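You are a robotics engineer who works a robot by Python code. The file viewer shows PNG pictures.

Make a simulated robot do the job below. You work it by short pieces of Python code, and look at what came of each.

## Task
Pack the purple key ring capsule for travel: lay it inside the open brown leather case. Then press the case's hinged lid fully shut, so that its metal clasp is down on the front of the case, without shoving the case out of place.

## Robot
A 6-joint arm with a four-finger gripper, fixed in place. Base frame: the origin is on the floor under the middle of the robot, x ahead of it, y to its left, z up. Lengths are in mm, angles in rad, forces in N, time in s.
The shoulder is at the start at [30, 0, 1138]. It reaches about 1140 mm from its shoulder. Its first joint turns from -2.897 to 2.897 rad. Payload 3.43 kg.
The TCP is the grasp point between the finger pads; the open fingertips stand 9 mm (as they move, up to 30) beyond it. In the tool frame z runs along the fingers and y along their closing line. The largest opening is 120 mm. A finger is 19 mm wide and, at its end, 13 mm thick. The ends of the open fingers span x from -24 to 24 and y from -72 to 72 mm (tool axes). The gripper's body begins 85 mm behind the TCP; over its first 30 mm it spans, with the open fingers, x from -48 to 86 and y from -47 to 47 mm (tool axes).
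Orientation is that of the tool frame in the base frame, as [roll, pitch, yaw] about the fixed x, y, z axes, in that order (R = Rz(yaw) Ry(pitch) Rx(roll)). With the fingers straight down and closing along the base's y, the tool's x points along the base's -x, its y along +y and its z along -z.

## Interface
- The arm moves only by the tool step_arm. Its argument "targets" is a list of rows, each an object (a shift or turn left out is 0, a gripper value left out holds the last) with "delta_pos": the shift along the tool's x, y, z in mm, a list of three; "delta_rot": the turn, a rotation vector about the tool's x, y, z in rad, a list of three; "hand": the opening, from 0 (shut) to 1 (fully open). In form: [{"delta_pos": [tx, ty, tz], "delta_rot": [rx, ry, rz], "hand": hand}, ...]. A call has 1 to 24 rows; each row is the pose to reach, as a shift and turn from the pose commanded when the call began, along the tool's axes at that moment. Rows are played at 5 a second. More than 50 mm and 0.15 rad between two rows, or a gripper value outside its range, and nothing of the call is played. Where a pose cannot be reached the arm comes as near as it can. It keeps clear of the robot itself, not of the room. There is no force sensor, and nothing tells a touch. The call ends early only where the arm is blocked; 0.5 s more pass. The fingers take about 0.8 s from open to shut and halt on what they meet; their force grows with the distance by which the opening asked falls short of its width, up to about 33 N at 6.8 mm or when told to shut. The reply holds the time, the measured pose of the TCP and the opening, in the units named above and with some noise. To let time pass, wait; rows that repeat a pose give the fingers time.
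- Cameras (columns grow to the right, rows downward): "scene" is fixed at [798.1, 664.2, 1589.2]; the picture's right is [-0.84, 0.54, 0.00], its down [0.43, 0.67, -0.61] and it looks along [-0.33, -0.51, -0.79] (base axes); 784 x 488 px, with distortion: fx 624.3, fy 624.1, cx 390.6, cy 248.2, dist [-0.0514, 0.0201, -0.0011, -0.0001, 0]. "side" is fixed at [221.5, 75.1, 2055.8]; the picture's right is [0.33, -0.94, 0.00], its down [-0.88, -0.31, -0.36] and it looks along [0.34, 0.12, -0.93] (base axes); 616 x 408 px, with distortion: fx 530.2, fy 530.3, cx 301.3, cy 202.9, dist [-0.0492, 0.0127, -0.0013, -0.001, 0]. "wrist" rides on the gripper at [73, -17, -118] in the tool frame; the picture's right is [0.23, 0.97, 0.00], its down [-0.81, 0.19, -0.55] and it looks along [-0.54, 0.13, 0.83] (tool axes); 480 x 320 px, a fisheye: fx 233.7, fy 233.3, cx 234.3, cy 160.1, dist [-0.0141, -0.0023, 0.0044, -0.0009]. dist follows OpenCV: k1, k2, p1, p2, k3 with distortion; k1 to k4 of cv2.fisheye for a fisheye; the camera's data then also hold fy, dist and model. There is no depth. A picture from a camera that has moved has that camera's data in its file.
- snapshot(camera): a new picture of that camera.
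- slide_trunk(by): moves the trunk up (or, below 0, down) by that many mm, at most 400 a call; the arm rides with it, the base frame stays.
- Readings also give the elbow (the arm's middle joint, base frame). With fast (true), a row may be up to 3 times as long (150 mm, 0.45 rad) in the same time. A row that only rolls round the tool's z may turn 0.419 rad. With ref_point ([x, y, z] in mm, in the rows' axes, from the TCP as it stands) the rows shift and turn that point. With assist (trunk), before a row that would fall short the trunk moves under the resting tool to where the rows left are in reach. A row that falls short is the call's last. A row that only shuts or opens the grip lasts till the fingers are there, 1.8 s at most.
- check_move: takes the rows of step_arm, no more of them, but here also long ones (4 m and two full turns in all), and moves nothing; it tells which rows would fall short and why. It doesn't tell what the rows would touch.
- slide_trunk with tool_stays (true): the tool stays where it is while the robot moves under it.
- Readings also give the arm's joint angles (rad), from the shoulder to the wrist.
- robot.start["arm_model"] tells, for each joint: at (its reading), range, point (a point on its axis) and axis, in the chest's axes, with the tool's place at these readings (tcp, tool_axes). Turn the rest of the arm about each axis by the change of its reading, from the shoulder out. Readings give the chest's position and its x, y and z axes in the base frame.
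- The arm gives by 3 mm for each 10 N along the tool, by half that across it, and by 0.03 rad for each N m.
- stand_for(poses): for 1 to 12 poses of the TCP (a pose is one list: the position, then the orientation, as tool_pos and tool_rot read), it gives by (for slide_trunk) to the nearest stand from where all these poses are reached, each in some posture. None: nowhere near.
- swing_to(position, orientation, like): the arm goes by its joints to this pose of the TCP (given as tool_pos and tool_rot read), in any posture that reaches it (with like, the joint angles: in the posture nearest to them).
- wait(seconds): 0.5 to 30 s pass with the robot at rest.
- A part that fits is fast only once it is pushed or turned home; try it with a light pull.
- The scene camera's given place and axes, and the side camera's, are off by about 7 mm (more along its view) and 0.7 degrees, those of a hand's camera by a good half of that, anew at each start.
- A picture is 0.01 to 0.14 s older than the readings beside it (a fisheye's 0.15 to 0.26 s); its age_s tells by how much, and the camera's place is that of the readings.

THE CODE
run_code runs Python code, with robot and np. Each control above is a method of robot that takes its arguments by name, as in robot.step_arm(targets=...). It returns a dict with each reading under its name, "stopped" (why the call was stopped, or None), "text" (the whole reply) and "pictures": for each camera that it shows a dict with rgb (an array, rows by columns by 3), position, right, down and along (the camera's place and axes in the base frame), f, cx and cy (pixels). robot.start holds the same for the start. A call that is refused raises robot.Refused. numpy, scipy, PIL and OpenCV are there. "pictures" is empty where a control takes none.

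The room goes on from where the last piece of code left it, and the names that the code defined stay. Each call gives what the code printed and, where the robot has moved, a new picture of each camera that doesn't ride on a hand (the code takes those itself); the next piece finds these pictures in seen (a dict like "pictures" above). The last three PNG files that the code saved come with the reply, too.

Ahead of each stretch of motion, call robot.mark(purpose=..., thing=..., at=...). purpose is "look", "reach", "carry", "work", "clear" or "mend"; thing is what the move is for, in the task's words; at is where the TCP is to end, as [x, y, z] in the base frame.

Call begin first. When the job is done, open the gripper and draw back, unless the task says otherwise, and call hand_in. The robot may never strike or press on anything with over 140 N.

Request:
begin()

```text
The code runs in /workdir/runs/start0.
t: 0.0
tool_pos: [204.6, 334.1, 1077.9]
tool_rot: [-3.14, 0.001, -3.139]
grip_width: 119.6
joint angles: [-1.087, -0.079, 0.0, 2.215, 0.0, 1.569, 1.087]
elbow: [12.6, -28.0, 1554.2]
trunk travel left (down, up): [-125.0, 415.0]
chest position: [1.3, 2.1, 1137.5]
chest axes: [[1.0, 0.0004, -0.0009], [-0.0004, 1.0, -0.0016], [0.0009, 0.0016, 1.0]]
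at 0 s; pictures: scene, side
```

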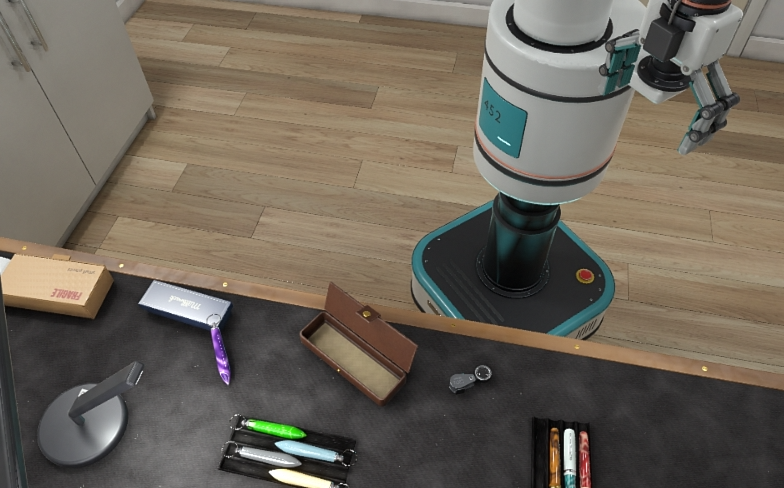

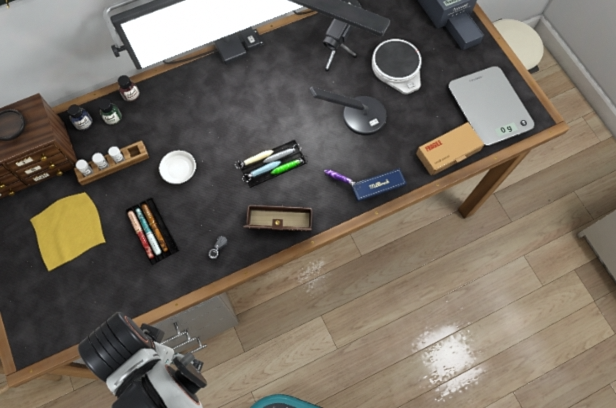

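```python
import cv2, json
from PIL import Image
s=robot.start
print(s.keys())
for k,v in s.items():
    if k not in('pictures',): print(k, v)
for k,p in s['pictures'].items():
    print(k,{a:(b if a!='rgb' else b.shape) for a,b in p.items()})
def crop(p,x0,y0,x1,y1,sc,name):
    im=Image.fromarray(p['rgb'] if isinstance(p,dict) else p).crop((x0,y0,x1,y1)).resize((int((x1-x0)*sc),int((y1-y0)*sc)),Image.BICUBIC); im.save(name)
crop(s['pictures']['scene'],280,265,440,425,6,'a.png')
crop(s['pictures']['scene'],125,260,275,400,6,'b.png')
crop(s['pictures']['side'],225,140,415,250,6,'c.png')
```

```text
dict_keys(['stopped', 'text', 't', 'tool_pos', 'tool_rot', 'grip_width', 'joint angles', 'elbow', 'trunk travel left (down, up)', 'chest position', 'chest axes', 'pictures', 'arm_model'])
stopped None
text t: 0.0
tool_pos: [204.6, 334.1, 1077.9]
tool_rot: [-3.14, 0.001, -3.139]
grip_width: 119.6
joint angles: [-1.087, -0.079, 0.0, 2.215, 0.0, 1.569, 1.087]
elbow: [12.6, -28.0, 1554.2]
trunk travel left (down, up): [-125.0, 415.0]
chest position: [1.3, 2.1, 1137.5]
chest axes: [[1.0, 0.0004, -0.0009], [-0.0004, 1.0, -0.0016], [0.0009, 0.0016, 1.0]]
t 0.0
tool_pos [204.6, 334.1, 1077.9]
tool_rot [-3.14, 0.001, -3.139]
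grip_width 119.6
joint angles [-1.087, -0.079, 0.0, 2.215, 0.0, 1.569, 1.087]
elbow [12.6, -28.0, 1554.2]
trunk travel left (down, up) [-125.0, 415.0]
chest position [1.3, 2.1, 1137.5]
chest axes [[1.0, 0.0004, -0.0009], [-0.0004, 1.0, -0.0016], [0.0009, 0.0016, 1.0]]
arm_model {'at': [-1.08804, -0.07924, 0.0, 2.21552, 0.00052, 1.56957, 1.08751], 'range': [[-2.86234, 2.86234], [-0.90757, 1.46608], [0.0, 0.0], [0.48869, 2.9147], [-2.86234, 2.86234], [-2.00713, 2.00713], [-3.00197, 3.00197]], 'point': [[29.1, -1.6, -174.2], [29.0, -1.9, 0.8], [24.3, -10.8, 125.1], [13.3, -31.7, 415.4], [156.0, 240.5, 185.2], [202.4, 329.0, 185.4], [202.4, 329.2, 120.4]], 'axis': [[0.0009, 0.0016, -1.0], [0.0, 0.0, 0.0], [0.0, 0.0, 0.0], [0.0, 0.0, 0.0], [0.4642, 0.8857, 0.0019], [-0.8857, 0.4642, 0.0005], [0.001, 0.0029, -1.0]], 'slides': [False, False, False, False, False, False, False], 'tcp': [202.6, 329.7, -57.6], 'tool_axes': [[-1.0, -0.0006, -0.001], [-0.0006, 1.0, 0.0029], [0.001, 0.0029, -1.0]]}
scene {'position': array([ 798.1,  664.2, 1589.2]), 'right': array([-0.8398,  0.5429,  0.    ]), 'down': array([ 0.4301,  0.6653, -0.6102]), 'along': array([-0.3313, -0.5125, -0.7922]), 'f': 624.3, 'cx': 390.6, 'cy': 248.2, 'fy': 624.1, 'dist': array([-0.0514,  0.0201, -0.0011, -0.0001,  0.    ]), 'model': 'radial', 'age_s': 0.084, 'rgb': (488, 784, 3)}
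wrist {'position': array([ 132.6,  316.4, 1195.5]), 'right': array([-2.308e-01,  9.730e-01, -3.000e-04]), 'down': array([0.8112, 0.1926, 0.5522]), 'along': array([ 0.5374,  0.1272, -0.8337]), 'f': 233.7, 'cx': 234.3, 'cy': 160.1, 'fy': 233.3, 'dist': array([-0.0141, -0.0023,  0.0044, -0.0009]), 'model': 'fisheye', 'age_s': 0.224, 'rgb': (320, 480, 3)}
side {'position': array([ 221.5,   75.1, 2055.8]), 'right': array([ 0.3339, -0.9426,  0.    ]), 'down': array([-0.8801, -0.3117, -0.358 ]), 'along': array([ 0.3375,  0.1195, -0.9337]), 'f': 530.2, 'cx': 301.3, 'cy': 202.9, 'fy': 530.3, 'dist': array([-0.0492,  0.0127, -0.0013, -0.001 ,  0.    ]), 'model': 'radial', 'age_s': 0.085, 'rgb': (408, 616, 3)}
at 0 s; pictures: a.png, b.png, c.png
```

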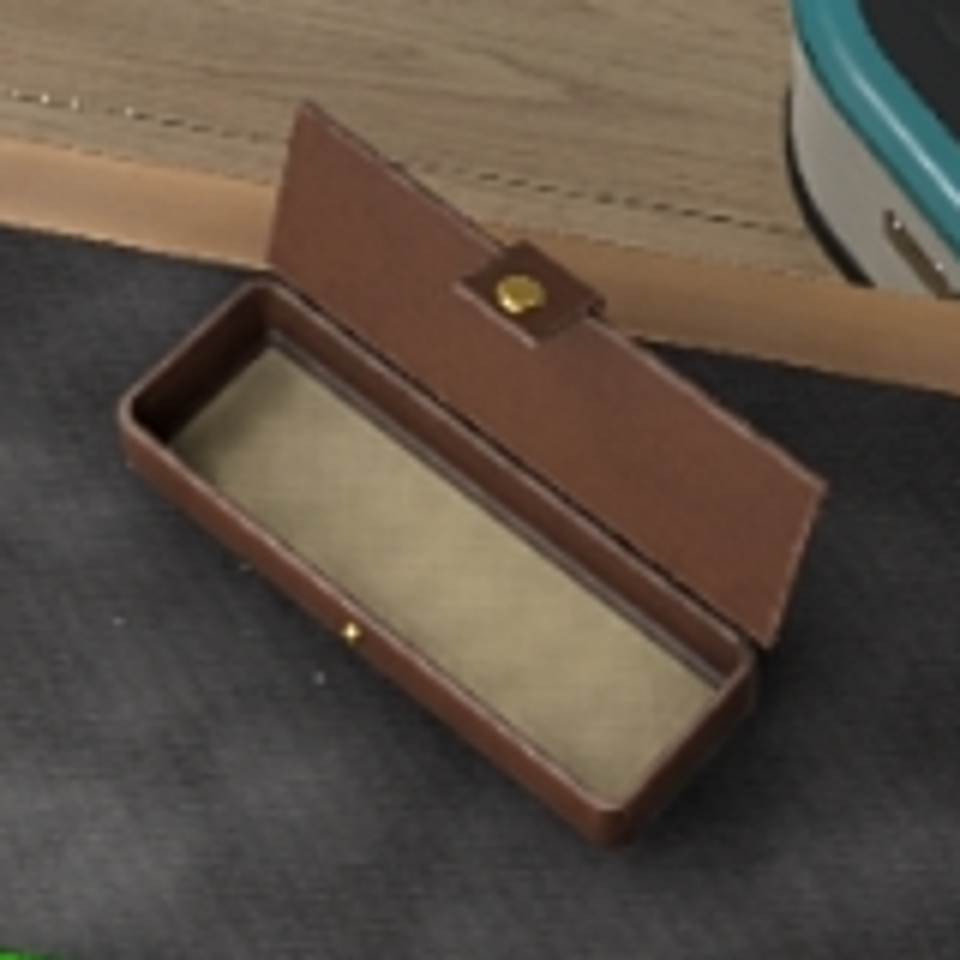

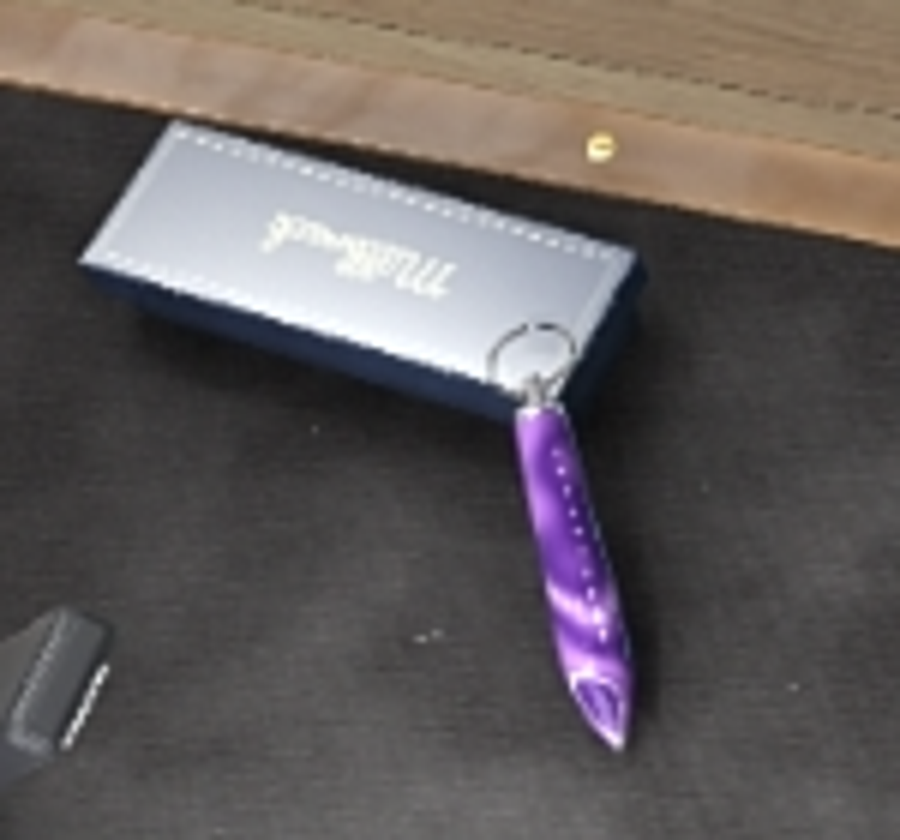

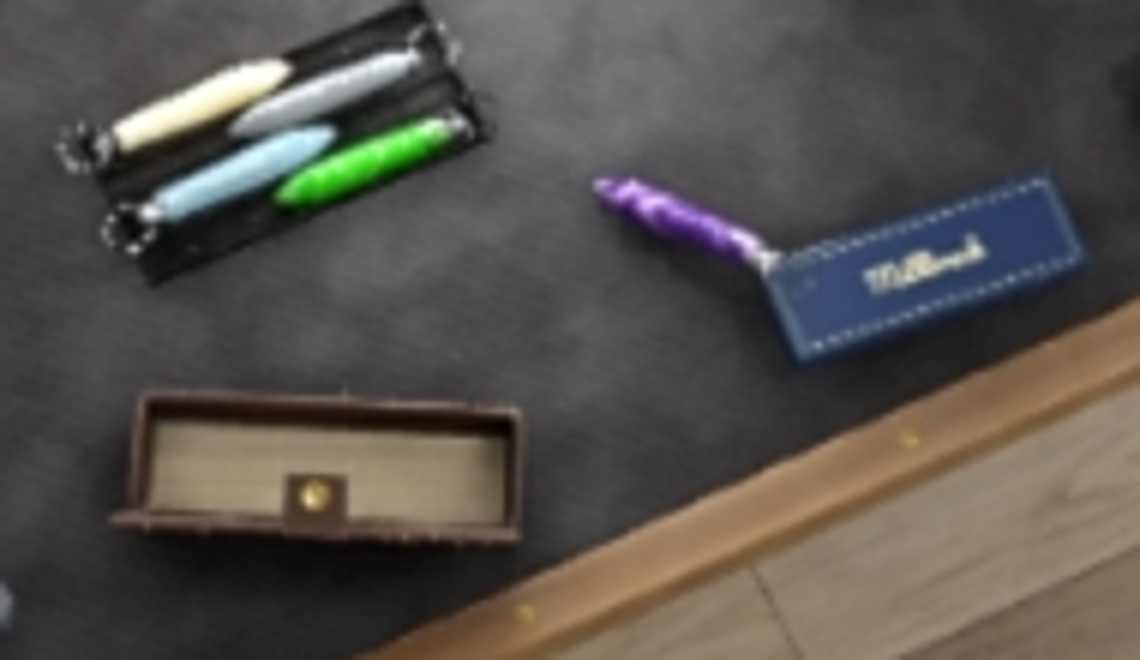

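```python
from scipy.spatial.transform import Rotation as Rot
np.set_printoptions(precision=3,suppress=True)
def K(p): return np.array([[p['f'],0,p['cx']],[0,p['fy'],p['cy']],[0,0,1.]])
def Rc(p): return np.array([p['right'],p['down'],p['along']],float)
def ray(p,uv):
    a=np.array([[uv]],float)
    if p['model']=='fisheye': n=cv2.fisheye.undistortPoints(a,K(p),np.array(p['dist'],float))[0,0]
    else: n=cv2.undistortPoints(a,K(p),np.array(p['dist'],float))[0,0]
    d=Rc(p).T@np.array([n[0],n[1],1]); return np.array(p['position'],float),d/np.linalg.norm(d)
def proj(p,X):
    X=np.atleast_2d(np.array(X,float)); c=(X-p['position'])@Rc(p).T
    if p['model']=='fisheye': return cv2.fisheye.projectPoints(c.reshape(-1,1,3),np.zeros(3),np.zeros(3),K(p),np.array(p['dist'],float))[0].reshape(-1,2)
    return cv2.projectPoints(c,np.zeros(3),np.zeros(3),K(p),np.array(p['dist'],float))[0].reshape(-1,2)
def tri(*obs):
    A=np.zeros((3,3));b=np.zeros(3);rs=[ray(p,uv) for p,uv in obs]
    for o,d in rs:
        M=np.eye(3)-np.outer(d,d);A+=M;b+=M@o
    X=np.linalg.solve(A,b)
    return X,[round(float(np.linalg.norm(np.cross(X-o,d))),1) for o,d in rs]
def onz(p,uv,z):
    o,d=ray(p,uv); return o+d*(z-o[2])/d[2]
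def U(x0,y0,sc): return lambda u,v:(x0+u/sc-0.5,y0+v/sc-0.5)
A=U(280,265,6);B=U(125,260,6);C=U(225,140,6)
sc0=s['pictures']['scene'];sd0=s['pictures']['side'];w0=s['pictures']['wrist']
pts={'clasp':(A(519,294),C(315,493)),'L1':(A(305,100),C(521,541)),'L2':(A(826,485),C(110,519)),
'rimF_-y':(A(118,415),C(524,405)),'rimF_+y':(A(610,818),C(140,392)),'stud':(A(350,632),C(345,392)),
'tip':(B(620,750),C(594,184)),'neck':(B(540,410),C(757,252)),'box1':(B(80,262),C(1047,172)),'box2':(B(175,120),C(1087,262)),'box3':(B(640,252),C(802,364)),
'screw':(B(600,146),C(908,436))}
for k,(a,b) in pts.items(): print(k,*tri((sc0,a),(sd0,b)))
Image.fromarray(w0['rgb']).resize((1440,960),Image.BICUBIC).save('w.png')
crop(sc0,0,0,784,488,2,'a.png');crop(sd0,0,0,616,408,2.5,'b.png')
```

```text
clasp [585.726 268.235 863.206] [3.2, 3.2]
L1 [597.253 186.401 850.365] [4.1, 4.1]
L2 [551.485 342.713 853.957] [2.8, 2.8]
rimF_-y [668.361 210.055 802.03 ] [5.6, 5.6]
rimF_+y [622.293 363.329 801.82 ] [3.1, 3.1]
stud [649.994 285.53  794.82 ] [7.4, 7.4]
tip [786.716 216.209 778.245] [3.9, 3.9]
neck [767.258 137.587 805.115] [4.4, 4.4]
box1 [848.33   30.029 798.219] [4.4, 4.4]
box2 [812.603   2.306 799.541] [4.3, 4.3]
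box3 [727.336 104.298 798.584] [4.4, 4.4]
screw [720.303  51.943 775.71 ] [4.2, 4.2]
at 0 s; pictures: w.png, a.png, b.png
```

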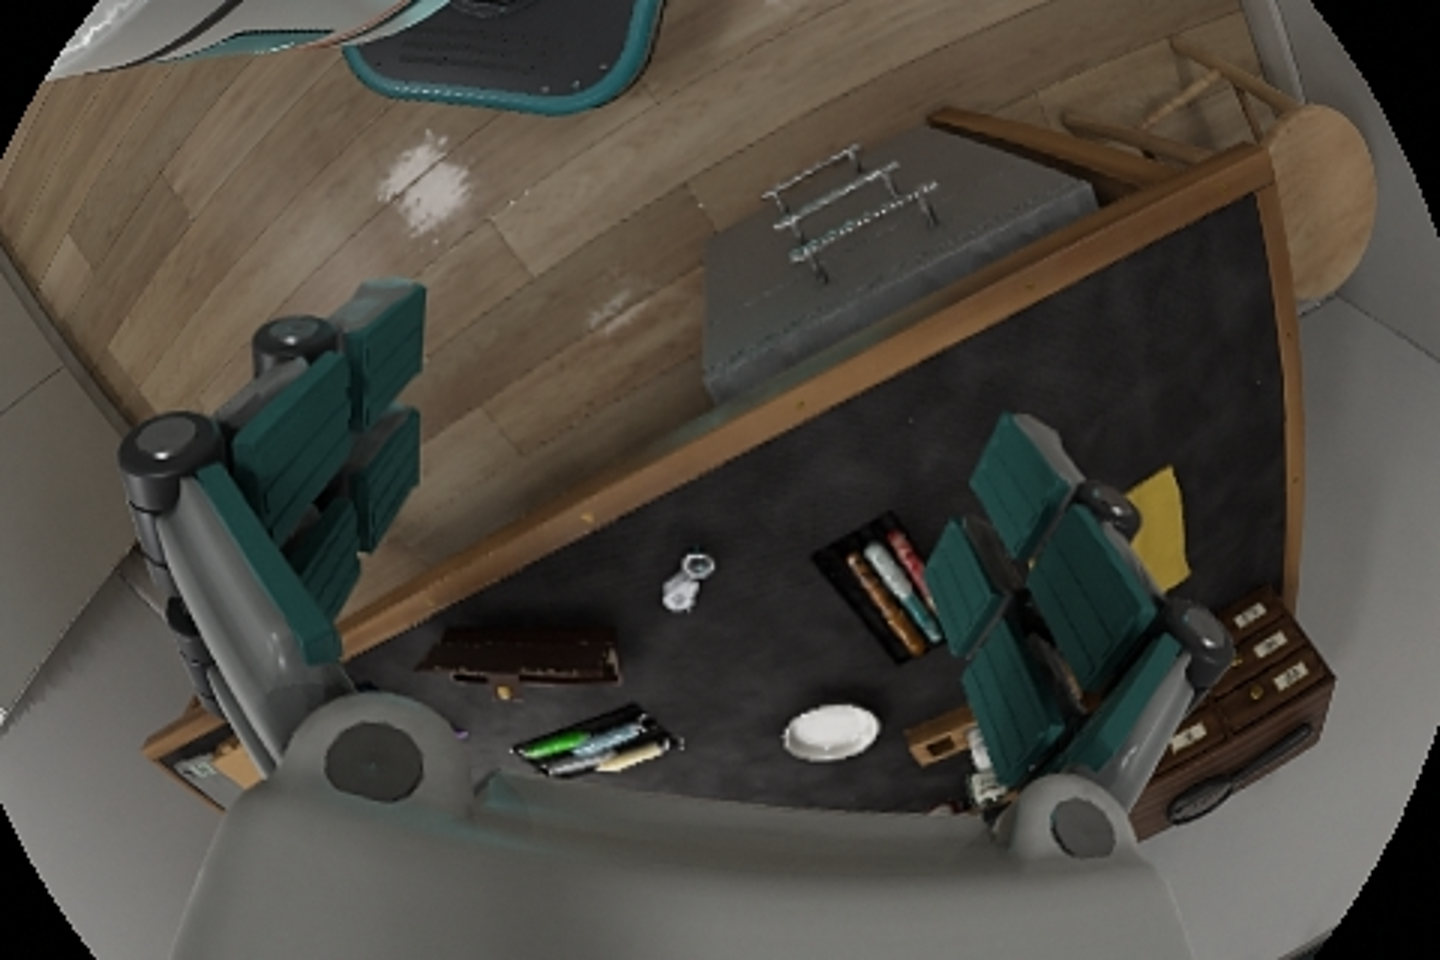

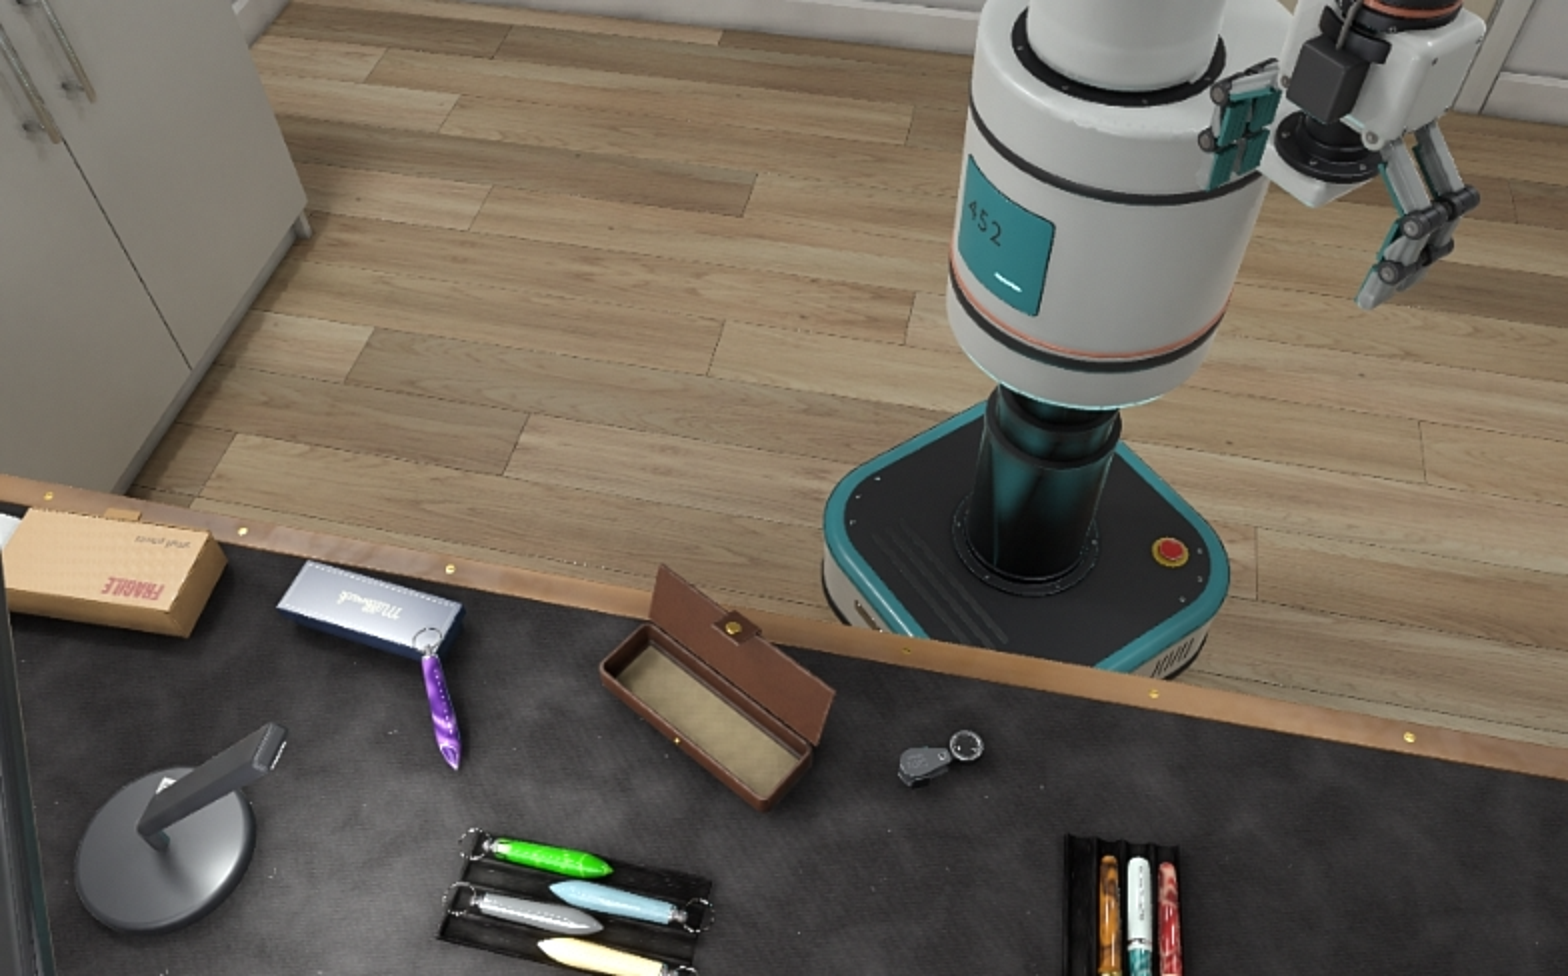

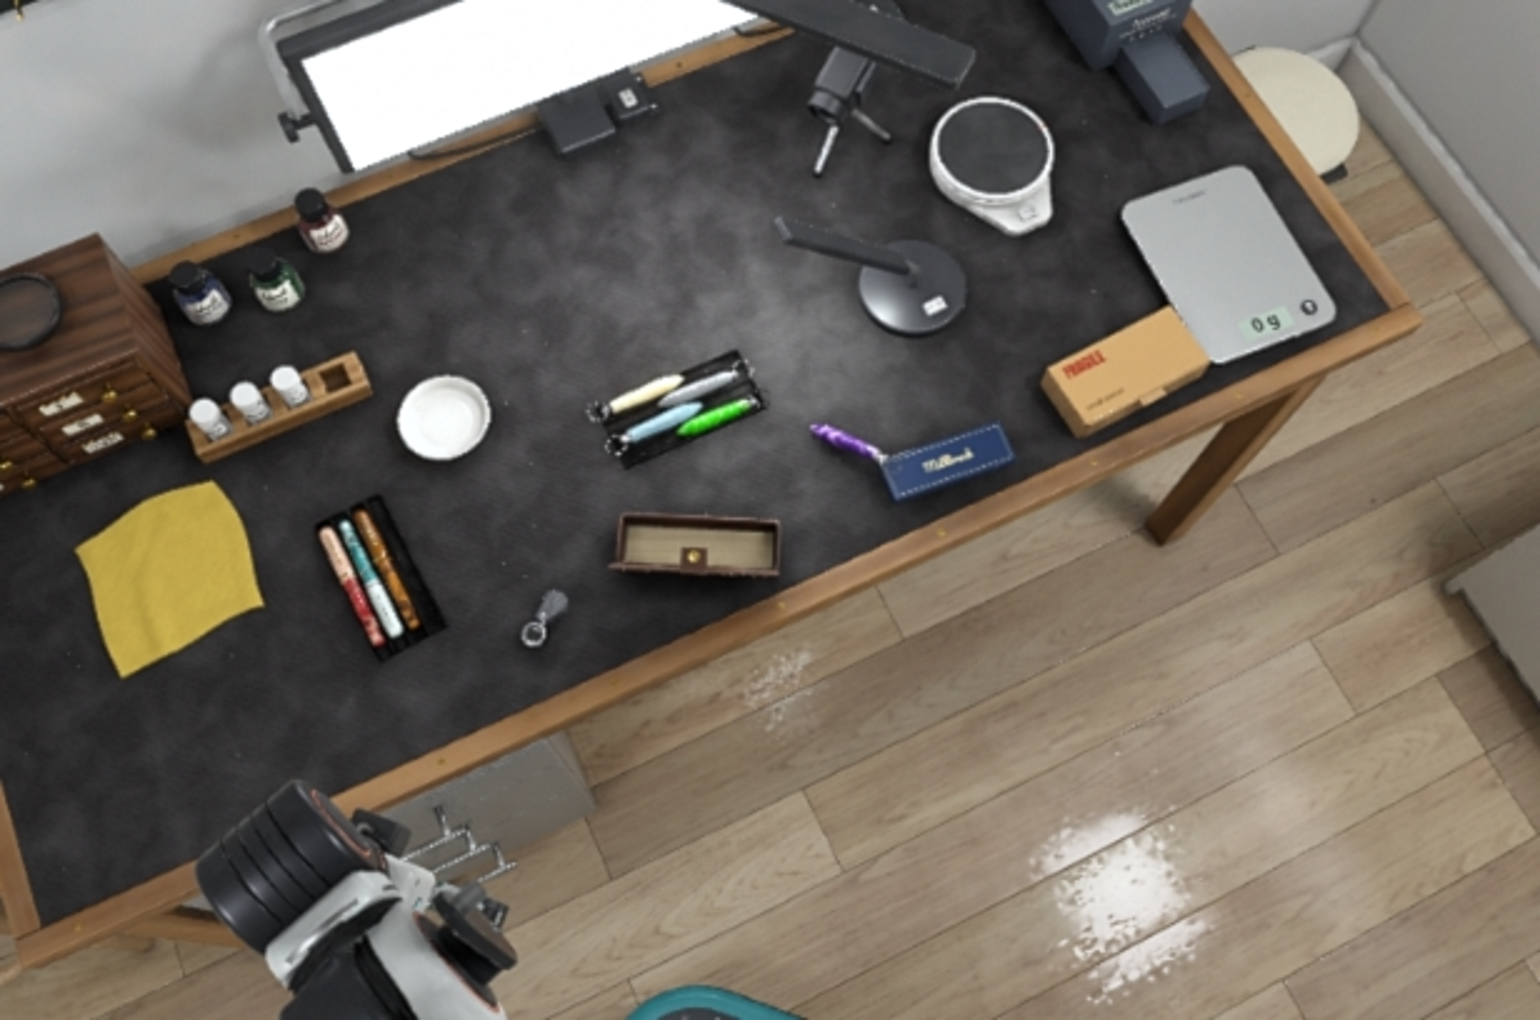

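```python
A2=U(0,0,2);C2=U(0,0,2.5);W3=U(0,0,3)
for k,(a,b) in {'lamphead':(A2(272,745),C2(783,230)),'lampfoot':(A2(160,842),C2(915,283)),'loupe':(A2(966,745),C2(533,632)),'screw2':(A2(907,650),C2(700,642)),'screw3':(A2(1154,694),C2(441,762)),'screw0':(A2(243,531),C2(1094,464)),'greentip':(A2(612,871),C2(678,433))}.items(): print(k,*tri((sc0,a),(sd0,b)))
print(tri((sc0,A(519,294)),(w0,W3(504,692))),tri((sd0,C(315,493)),(w0,W3(504,692))))
print(tri((sc0,A2(966,745)),(w0,W3(698,566))),tri((sd0,C2(533,632)),(w0,W3(698,566))))
print(tri((sc0,A2(1154,694)),(w0,W3(587,518))),tri((sd0,C2(441,762)),(w0,W3(587,518))))
def avg(cam,n=6):
    ps=[robot.snapshot(camera=cam)['pictures'][cam] for i in range(n)]
    p=dict(ps[-1]);p['rgb']=np.mean([q['rgb'] for q in ps],0).round().astype(np.uint8)
    for k in('position','right','down','along'): p[k]=np.mean([q[k] for q in ps],0)
    return p
sc0=avg('scene');sd0=avg('side');w0=avg('wrist')
crop(sc0,580,0,760,170,6,'a.png')
crop(sd0,0,220,308,408,4,'b.png')
crop(w0,100,150,300,280,7,'c.png')
```

```text
lamphead [ 865.621  277.711 1006.75 ] [3.3, 3.3]
lampfoot [981.214 161.896 789.84 ] [5.8, 5.8]
loupe [479.171 401.146 794.952] [3.5, 3.5]
screw2 [495.112 278.078 790.498] [49.9, 49.9]
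screw3 [332.403 438.978 779.951] [3.9, 3.9]
screw0 [848.751 -79.487 770.248] [4.5, 4.5]
greentip [729.925 343.699 786.877] [4.0, 4.0]
(array([580.999, 262.99 , 854.269]), [2.4, 2.4]) (array([590.534, 263.997, 850.49 ]), [4.4, 4.4])
(array([473.285, 395.982, 783.335]), [4.0, 4.0]) (array([485.185, 399.193, 773.34 ]), [4.8, 4.8])
(array([375.523, 381.089, 848.901]), [78.4, 78.4]) (array([ 300.02 ,  339.455, 1005.551]), [34.3, 34.3])
at 0 s; pictures: a.png, b.png, c.png
```

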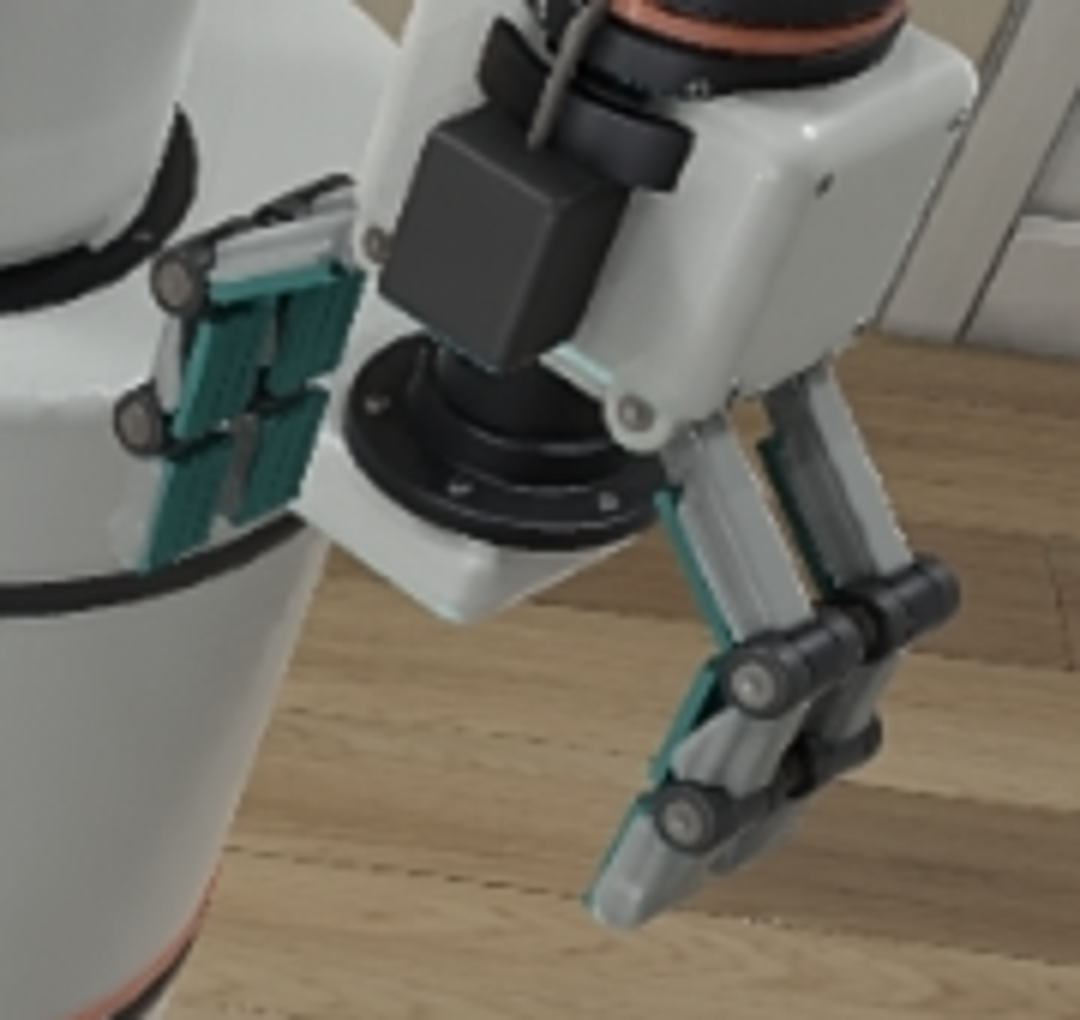

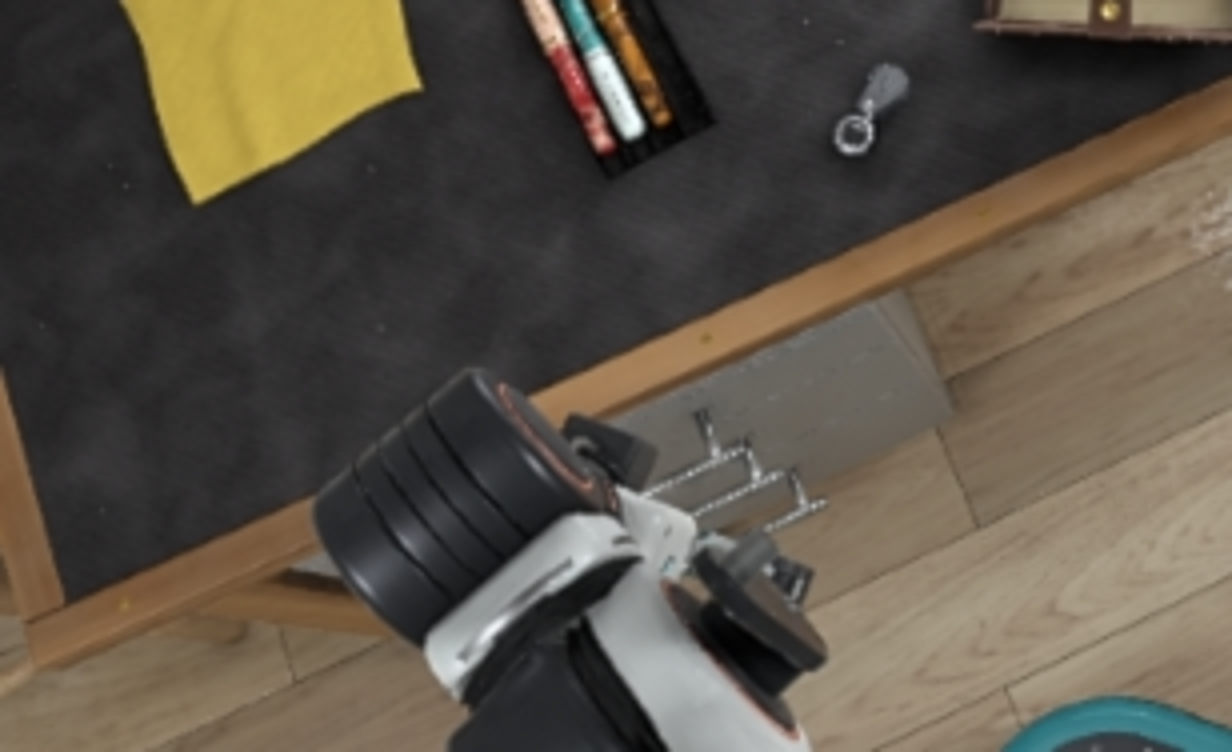

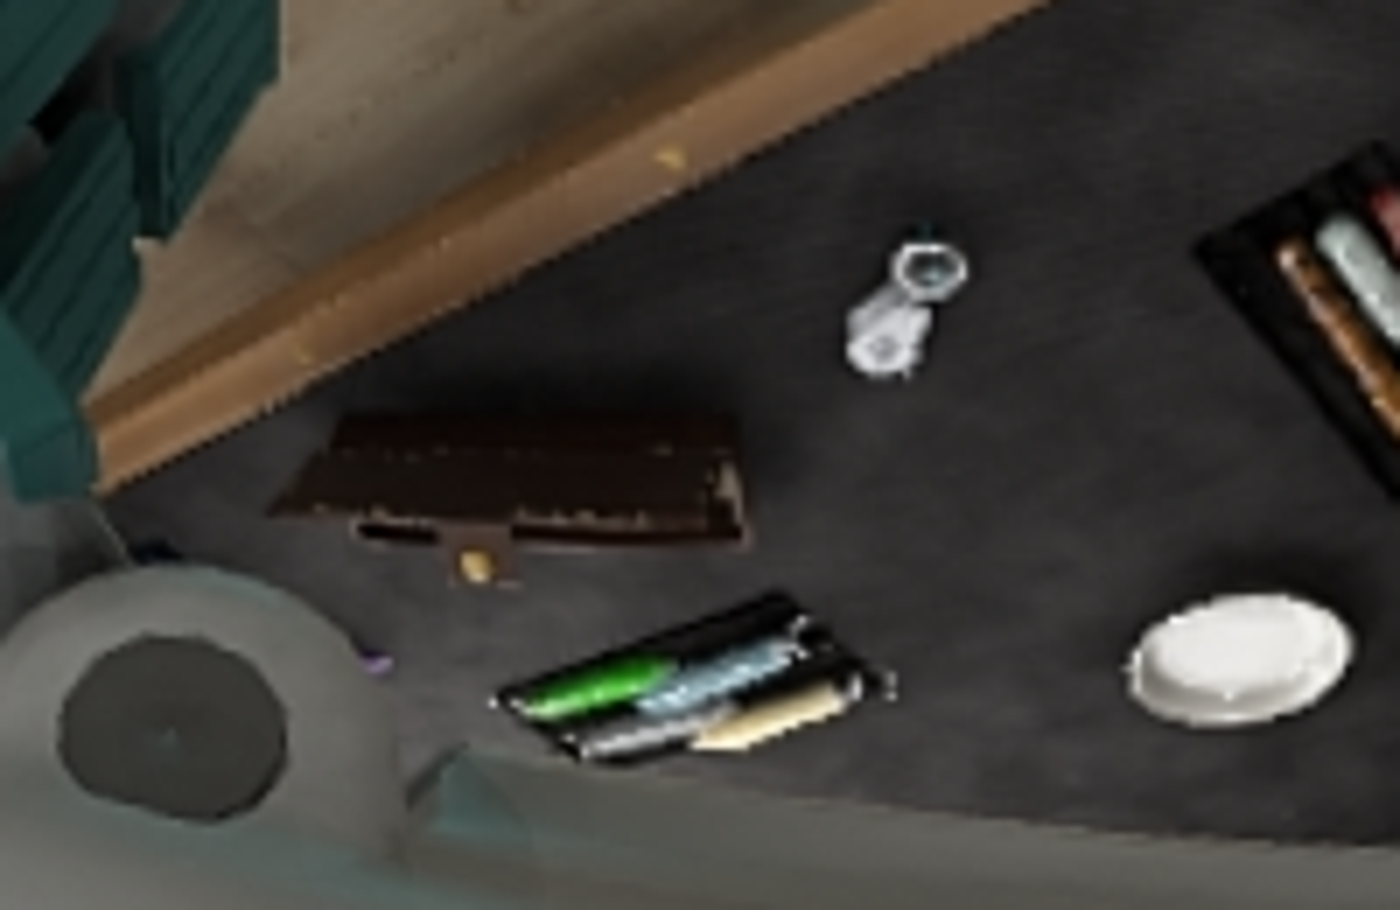

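```python
def Rm(rpy): return Rot.from_euler('xyz',rpy).as_matrix()
P0=np.array(s['tool_pos']);R0=Rm(s['tool_rot'])
def tool_onx(p,P,R,uv,x):
    o,d=ray(p,uv);o=R.T@(o-P);d=R.T@d
    return o+d*(x-o[0])/d[0]
print(R0.T@(w0['position']-P0), Rc(w0)@R0)
for k,uv in {'baseL':(375,762),'baseR':(1083,830),'knL':(168,438),'knR':(1205,625),'j2L':(293,332),'j2R':(1115,505),'tipL':(424,285),'tipR':(1003,414)}.items():
    print(k,tool_onx(w0,P0,R0,W3(*uv),24),tool_onx(w0,P0,R0,W3(*uv),28))
crop(w0,30,80,170,290,5,'a.png');crop(w0,290,120,430,300,5,'b.png')
crop(sc0,20,340,170,480,6,'c.png')
```

```text
[  71.928  -17.701 -117.644] [[ 0.228  0.974 -0.001]
 [-0.812  0.19  -0.552]
 [-0.537  0.127  0.834]]
baseL [ 24.    -32.238 -90.903] [ 28.    -31.025 -93.135]
baseR [ 24.     30.884 -91.047] [ 28.     26.829 -93.267]
knL [ 24.    -75.439 -56.962] [ 28.    -70.621 -62.026]
knR [ 24.     74.924 -56.369] [ 28.     67.194 -61.483]
j2L [ 24.    -74.802 -22.633] [ 28.    -70.036 -30.563]
j2R [ 24.     72.867 -23.878] [ 28.     65.308 -31.703]
tipL [ 24.    -61.845   6.682] [ 28.    -58.161  -3.694]
tipR [24.    58.267  4.922] [28.    51.927 -5.307]
at 0 s; pictures: a.png, b.png, c.png
```

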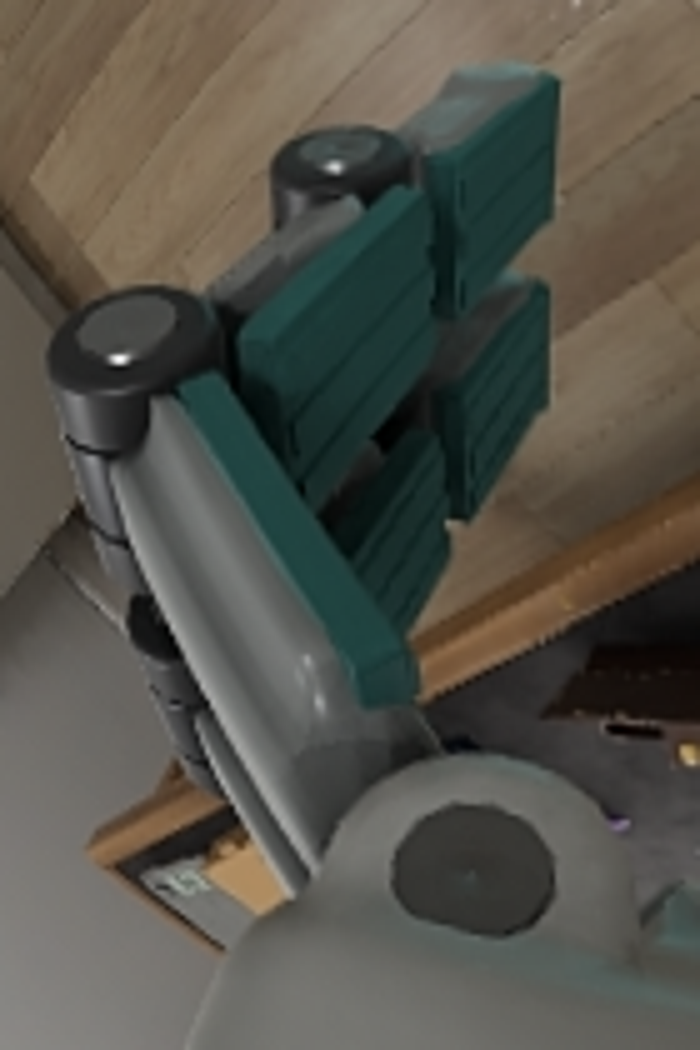

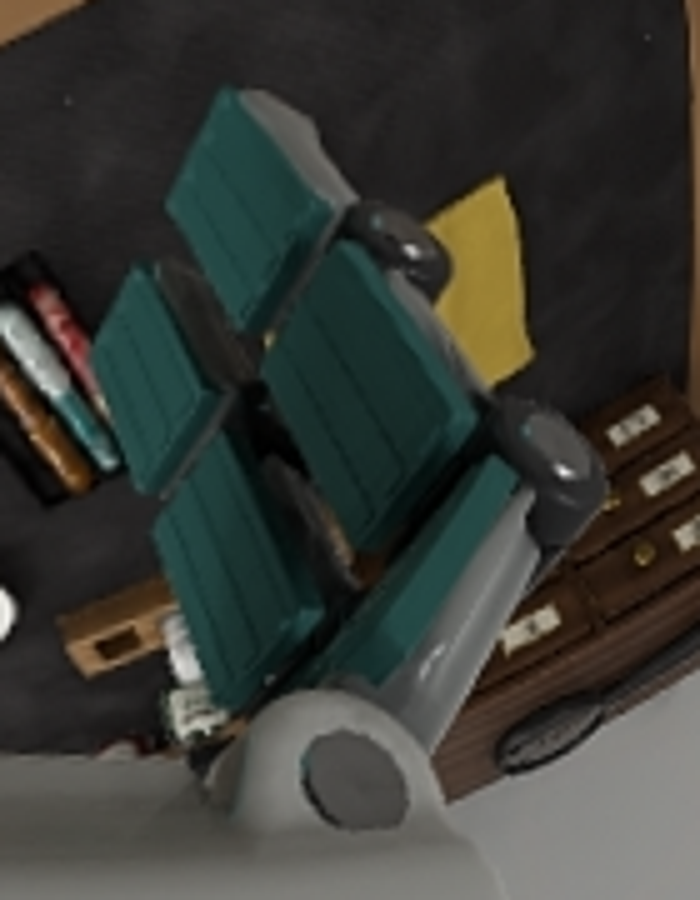

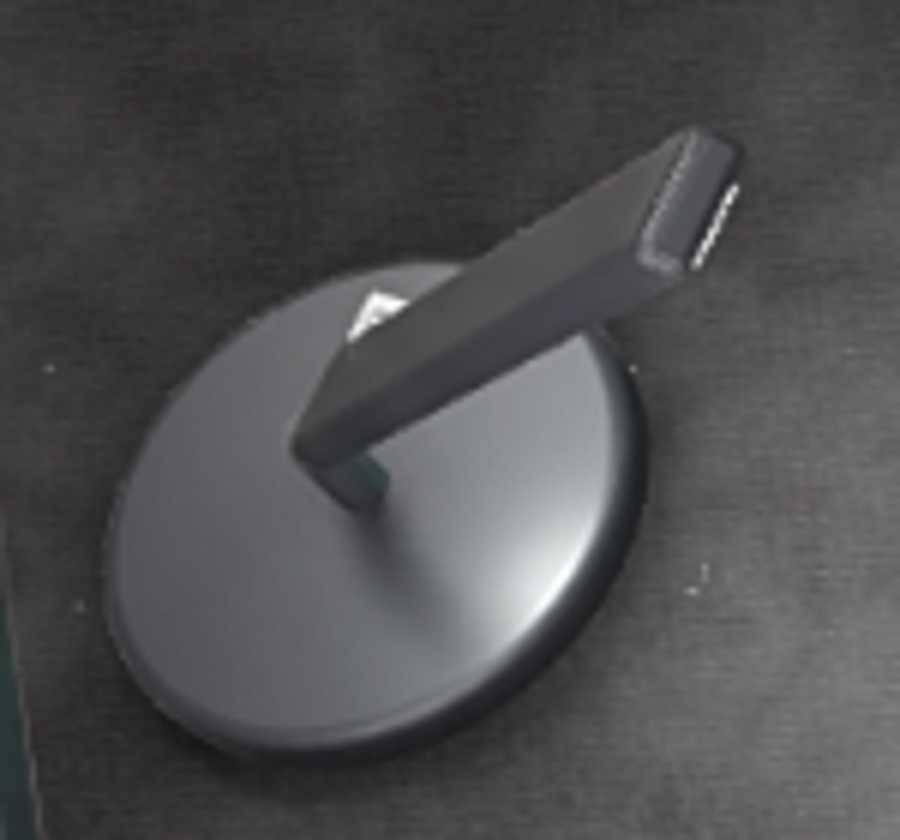

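```python
from scipy.spatial.transform import Slerp
from scipy.interpolate import CubicSpline, PchipInterpolator
def ori(psi,alpha=0,beta=0):
    psi,alpha,beta=np.radians([psi,alpha,beta])
    x=np.array([np.cos(psi)*np.cos(alpha),np.sin(psi)*np.cos(alpha),np.sin(alpha)])
    z=np.array([np.cos(psi)*np.sin(alpha),np.sin(psi)*np.sin(alpha),-np.cos(alpha)])
    y=np.cross(z,x); z=z*np.cos(beta)-y*np.sin(beta); y=np.cross(z,x)
    return np.array([x,y,z]).T
cmd={'P':P0.copy(),'R':R0.copy(),'h':1.0}
def rows_of(poses):
    return [{'delta_pos':[float(v) for v in cmd['R'].T@(P-cmd['P'])],'delta_rot':[float(v) for v in Rot.from_matrix(cmd['R'].T@R).as_rotvec()],'hand':float(h)} for P,R,h in poses]
def path(wps,n,ease=0.6,knots=None):
    W=[(cmd['P'],cmd['R'],cmd['h'])]+[(np.array(p,float),r,h) for p,r,h in wps]
    if knots is None:
        d=[max(np.linalg.norm(b[0]-a[0]),330*Rot.from_matrix(a[1].T@b[1]).magnitude(),1) for a,b in zip(W,W[1:])]
        knots=np.r_[0,np.cumsum(d)]/sum(d)
    u=np.arange(1,n+1)/n; u=np.clip((1-ease)*u+ease*(3*u**2-2*u**3),0,1)
    knots=np.array(knots,float);knots[-1]=1
    Ps=PchipInterpolator(knots,np.array([w[0] for w in W]))(u)
    Rs=Slerp(knots,Rot.from_matrix([w[1] for w in W]))(u).as_matrix()
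    hs=np.interp(u,knots,[w[2] for w in W])
    return list(zip(Ps,Rs,hs))
def steps(poses):
    q=[(cmd['P'],cmd['R'],0)]+poses
    return max(np.linalg.norm(b[0]-a[0]) for a,b in zip(q,q[1:])),max(Rot.from_matrix(a[1].T@b[1]).magnitude() for a,b in zip(q,q[1:]))
def go(poses):
    r=robot.step_arm(targets=rows_of(poses))
    cmd['P'],cmd['R'],cmd['h']=np.array(poses[-1][0],float),poses[-1][1],poses[-1][2]
    print(r['text']);print('stopped',r['stopped'],'err',np.array(r['tool_pos'])-cmd['P'],Rot.from_matrix(Rm(r['tool_rot'])@cmd['R'].T).as_rotvec())
    return r
views={}
def look(name,n=5):
    ps=[robot.snapshot(camera='wrist') for i in range(n+1)][1:]
    p=dict(ps[-1]['pictures']['wrist']);p['rgb']=np.mean([q['pictures']['wrist']['rgb'] for q in ps],0).round().astype(np.uint8)
    for k in('position','right','down','along'): p[k]=np.mean([q['pictures']['wrist'][k] for q in ps],0)
    views[name]=p; return p
pl=path([((610,215,965),ori(250,6,4),0.9)],14)
print(steps(pl))
full=[pl[-1],(np.array([765,195,870.]),ori(256,17,10),0.4),(np.array([772,178,812.]),ori(256,17,10),0.4),(np.array([700,230,930.]),ori(270,8,0),0.2),(np.array([625,290,805.]),ori(286,0,-10),0.2)]
print(robot.check_move(targets=rows_of(full))['text'])
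print(robot.snapshot(camera='wrist').keys())
```

```text
(np.float64(40.420376559129465), 0.11351998616613711)
every row is in reach
dict_keys(['stopped', 'text', 'taken', 'pictures'])
at 0 s; pictures: scene, side
```

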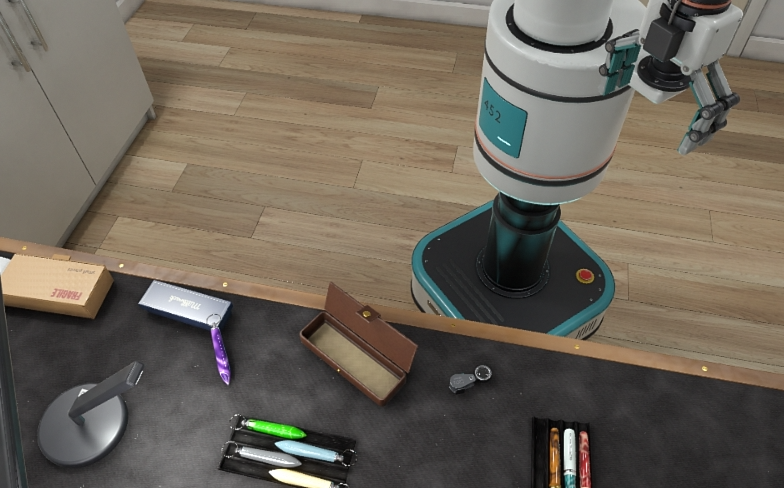

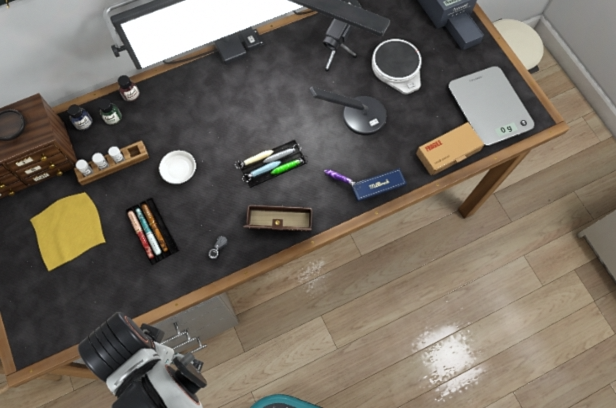

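```python
camT=R0.T@(w0['position']-P0); camR=Rc(w0)@R0
def wcam(P,R):
    p=dict(w0);p['position']=P+R@camT;M=camR@R.T;p['right'],p['down'],p['along']=M;return p
Q=np.array([[668,210,802],[622,363,802],[565,347,802],[612,192,802],[597,186,852],[551,343,852],[586,268,860],[787,216,778],[767,137,805],[761,110,805]],float)
ims=[]
for P,R in [((610,215,965),ori(250,6,4)),((625,235,950),ori(252,8,4)),((640,240,945),ori(250,4,0)),((765,200,870),ori(256,17,10))]:
    im=w0['rgb'].copy();uv=proj(wcam(np.array(P,float),R),Q)
    for i,(u,v) in enumerate(uv): cv2.circle(im,(int(u),int(v)),3,(255,0,255) if i>6 else (255,128,0),-1)
    ims.append(im)
Image.fromarray(np.vstack([np.hstack(ims[:2]),np.hstack(ims[2:])])).save('a.png')
```

```text
at 0 s; pictures: a.png
```

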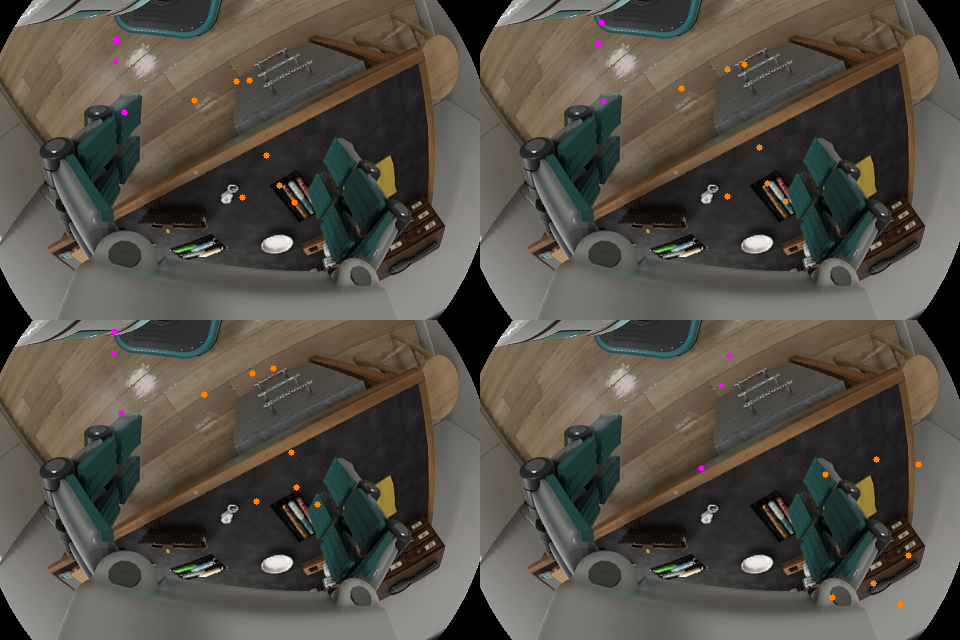

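```python
robot.mark(purpose='reach',thing='purple key ring capsule',at=[655,230,950])
pl=path([((655,230,950),ori(252,9,5),1.0)],15)
print(steps(pl))
r=go(pl)
p=look('w1');crop(p,0,0,480,320,3,'a.png')
```

```text
(np.float64(41.52624208430721), 0.11010576259687617)
t: 4.2
tool_pos: [655.1, 226.3, 951.4]
tool_rot: [-3.057, -0.155, -1.886]
grip_width: 119.6
joint angles: [-0.412, 0.737, 0.0, 2.292, -0.173, 1.606, -0.852]
elbow: [286.0, 112.1, 1446.3]
joints allow a turn about the tool's z of: [3.84, -2.094]
trunk travel left (down, up): [-125.0, 415.0]
chest position: [3.9, 2.0, 1137.8]
chest axes: [[1.0, 0.0, -0.0033], [0.0, 1.0, -0.0019], [0.0033, 0.0019, 1.0]]
stopped None err [ 0.1 -3.7  1.4] [ 0.003  0.002 -0.001]
at 4 s; pictures: scene, side, a.png
```

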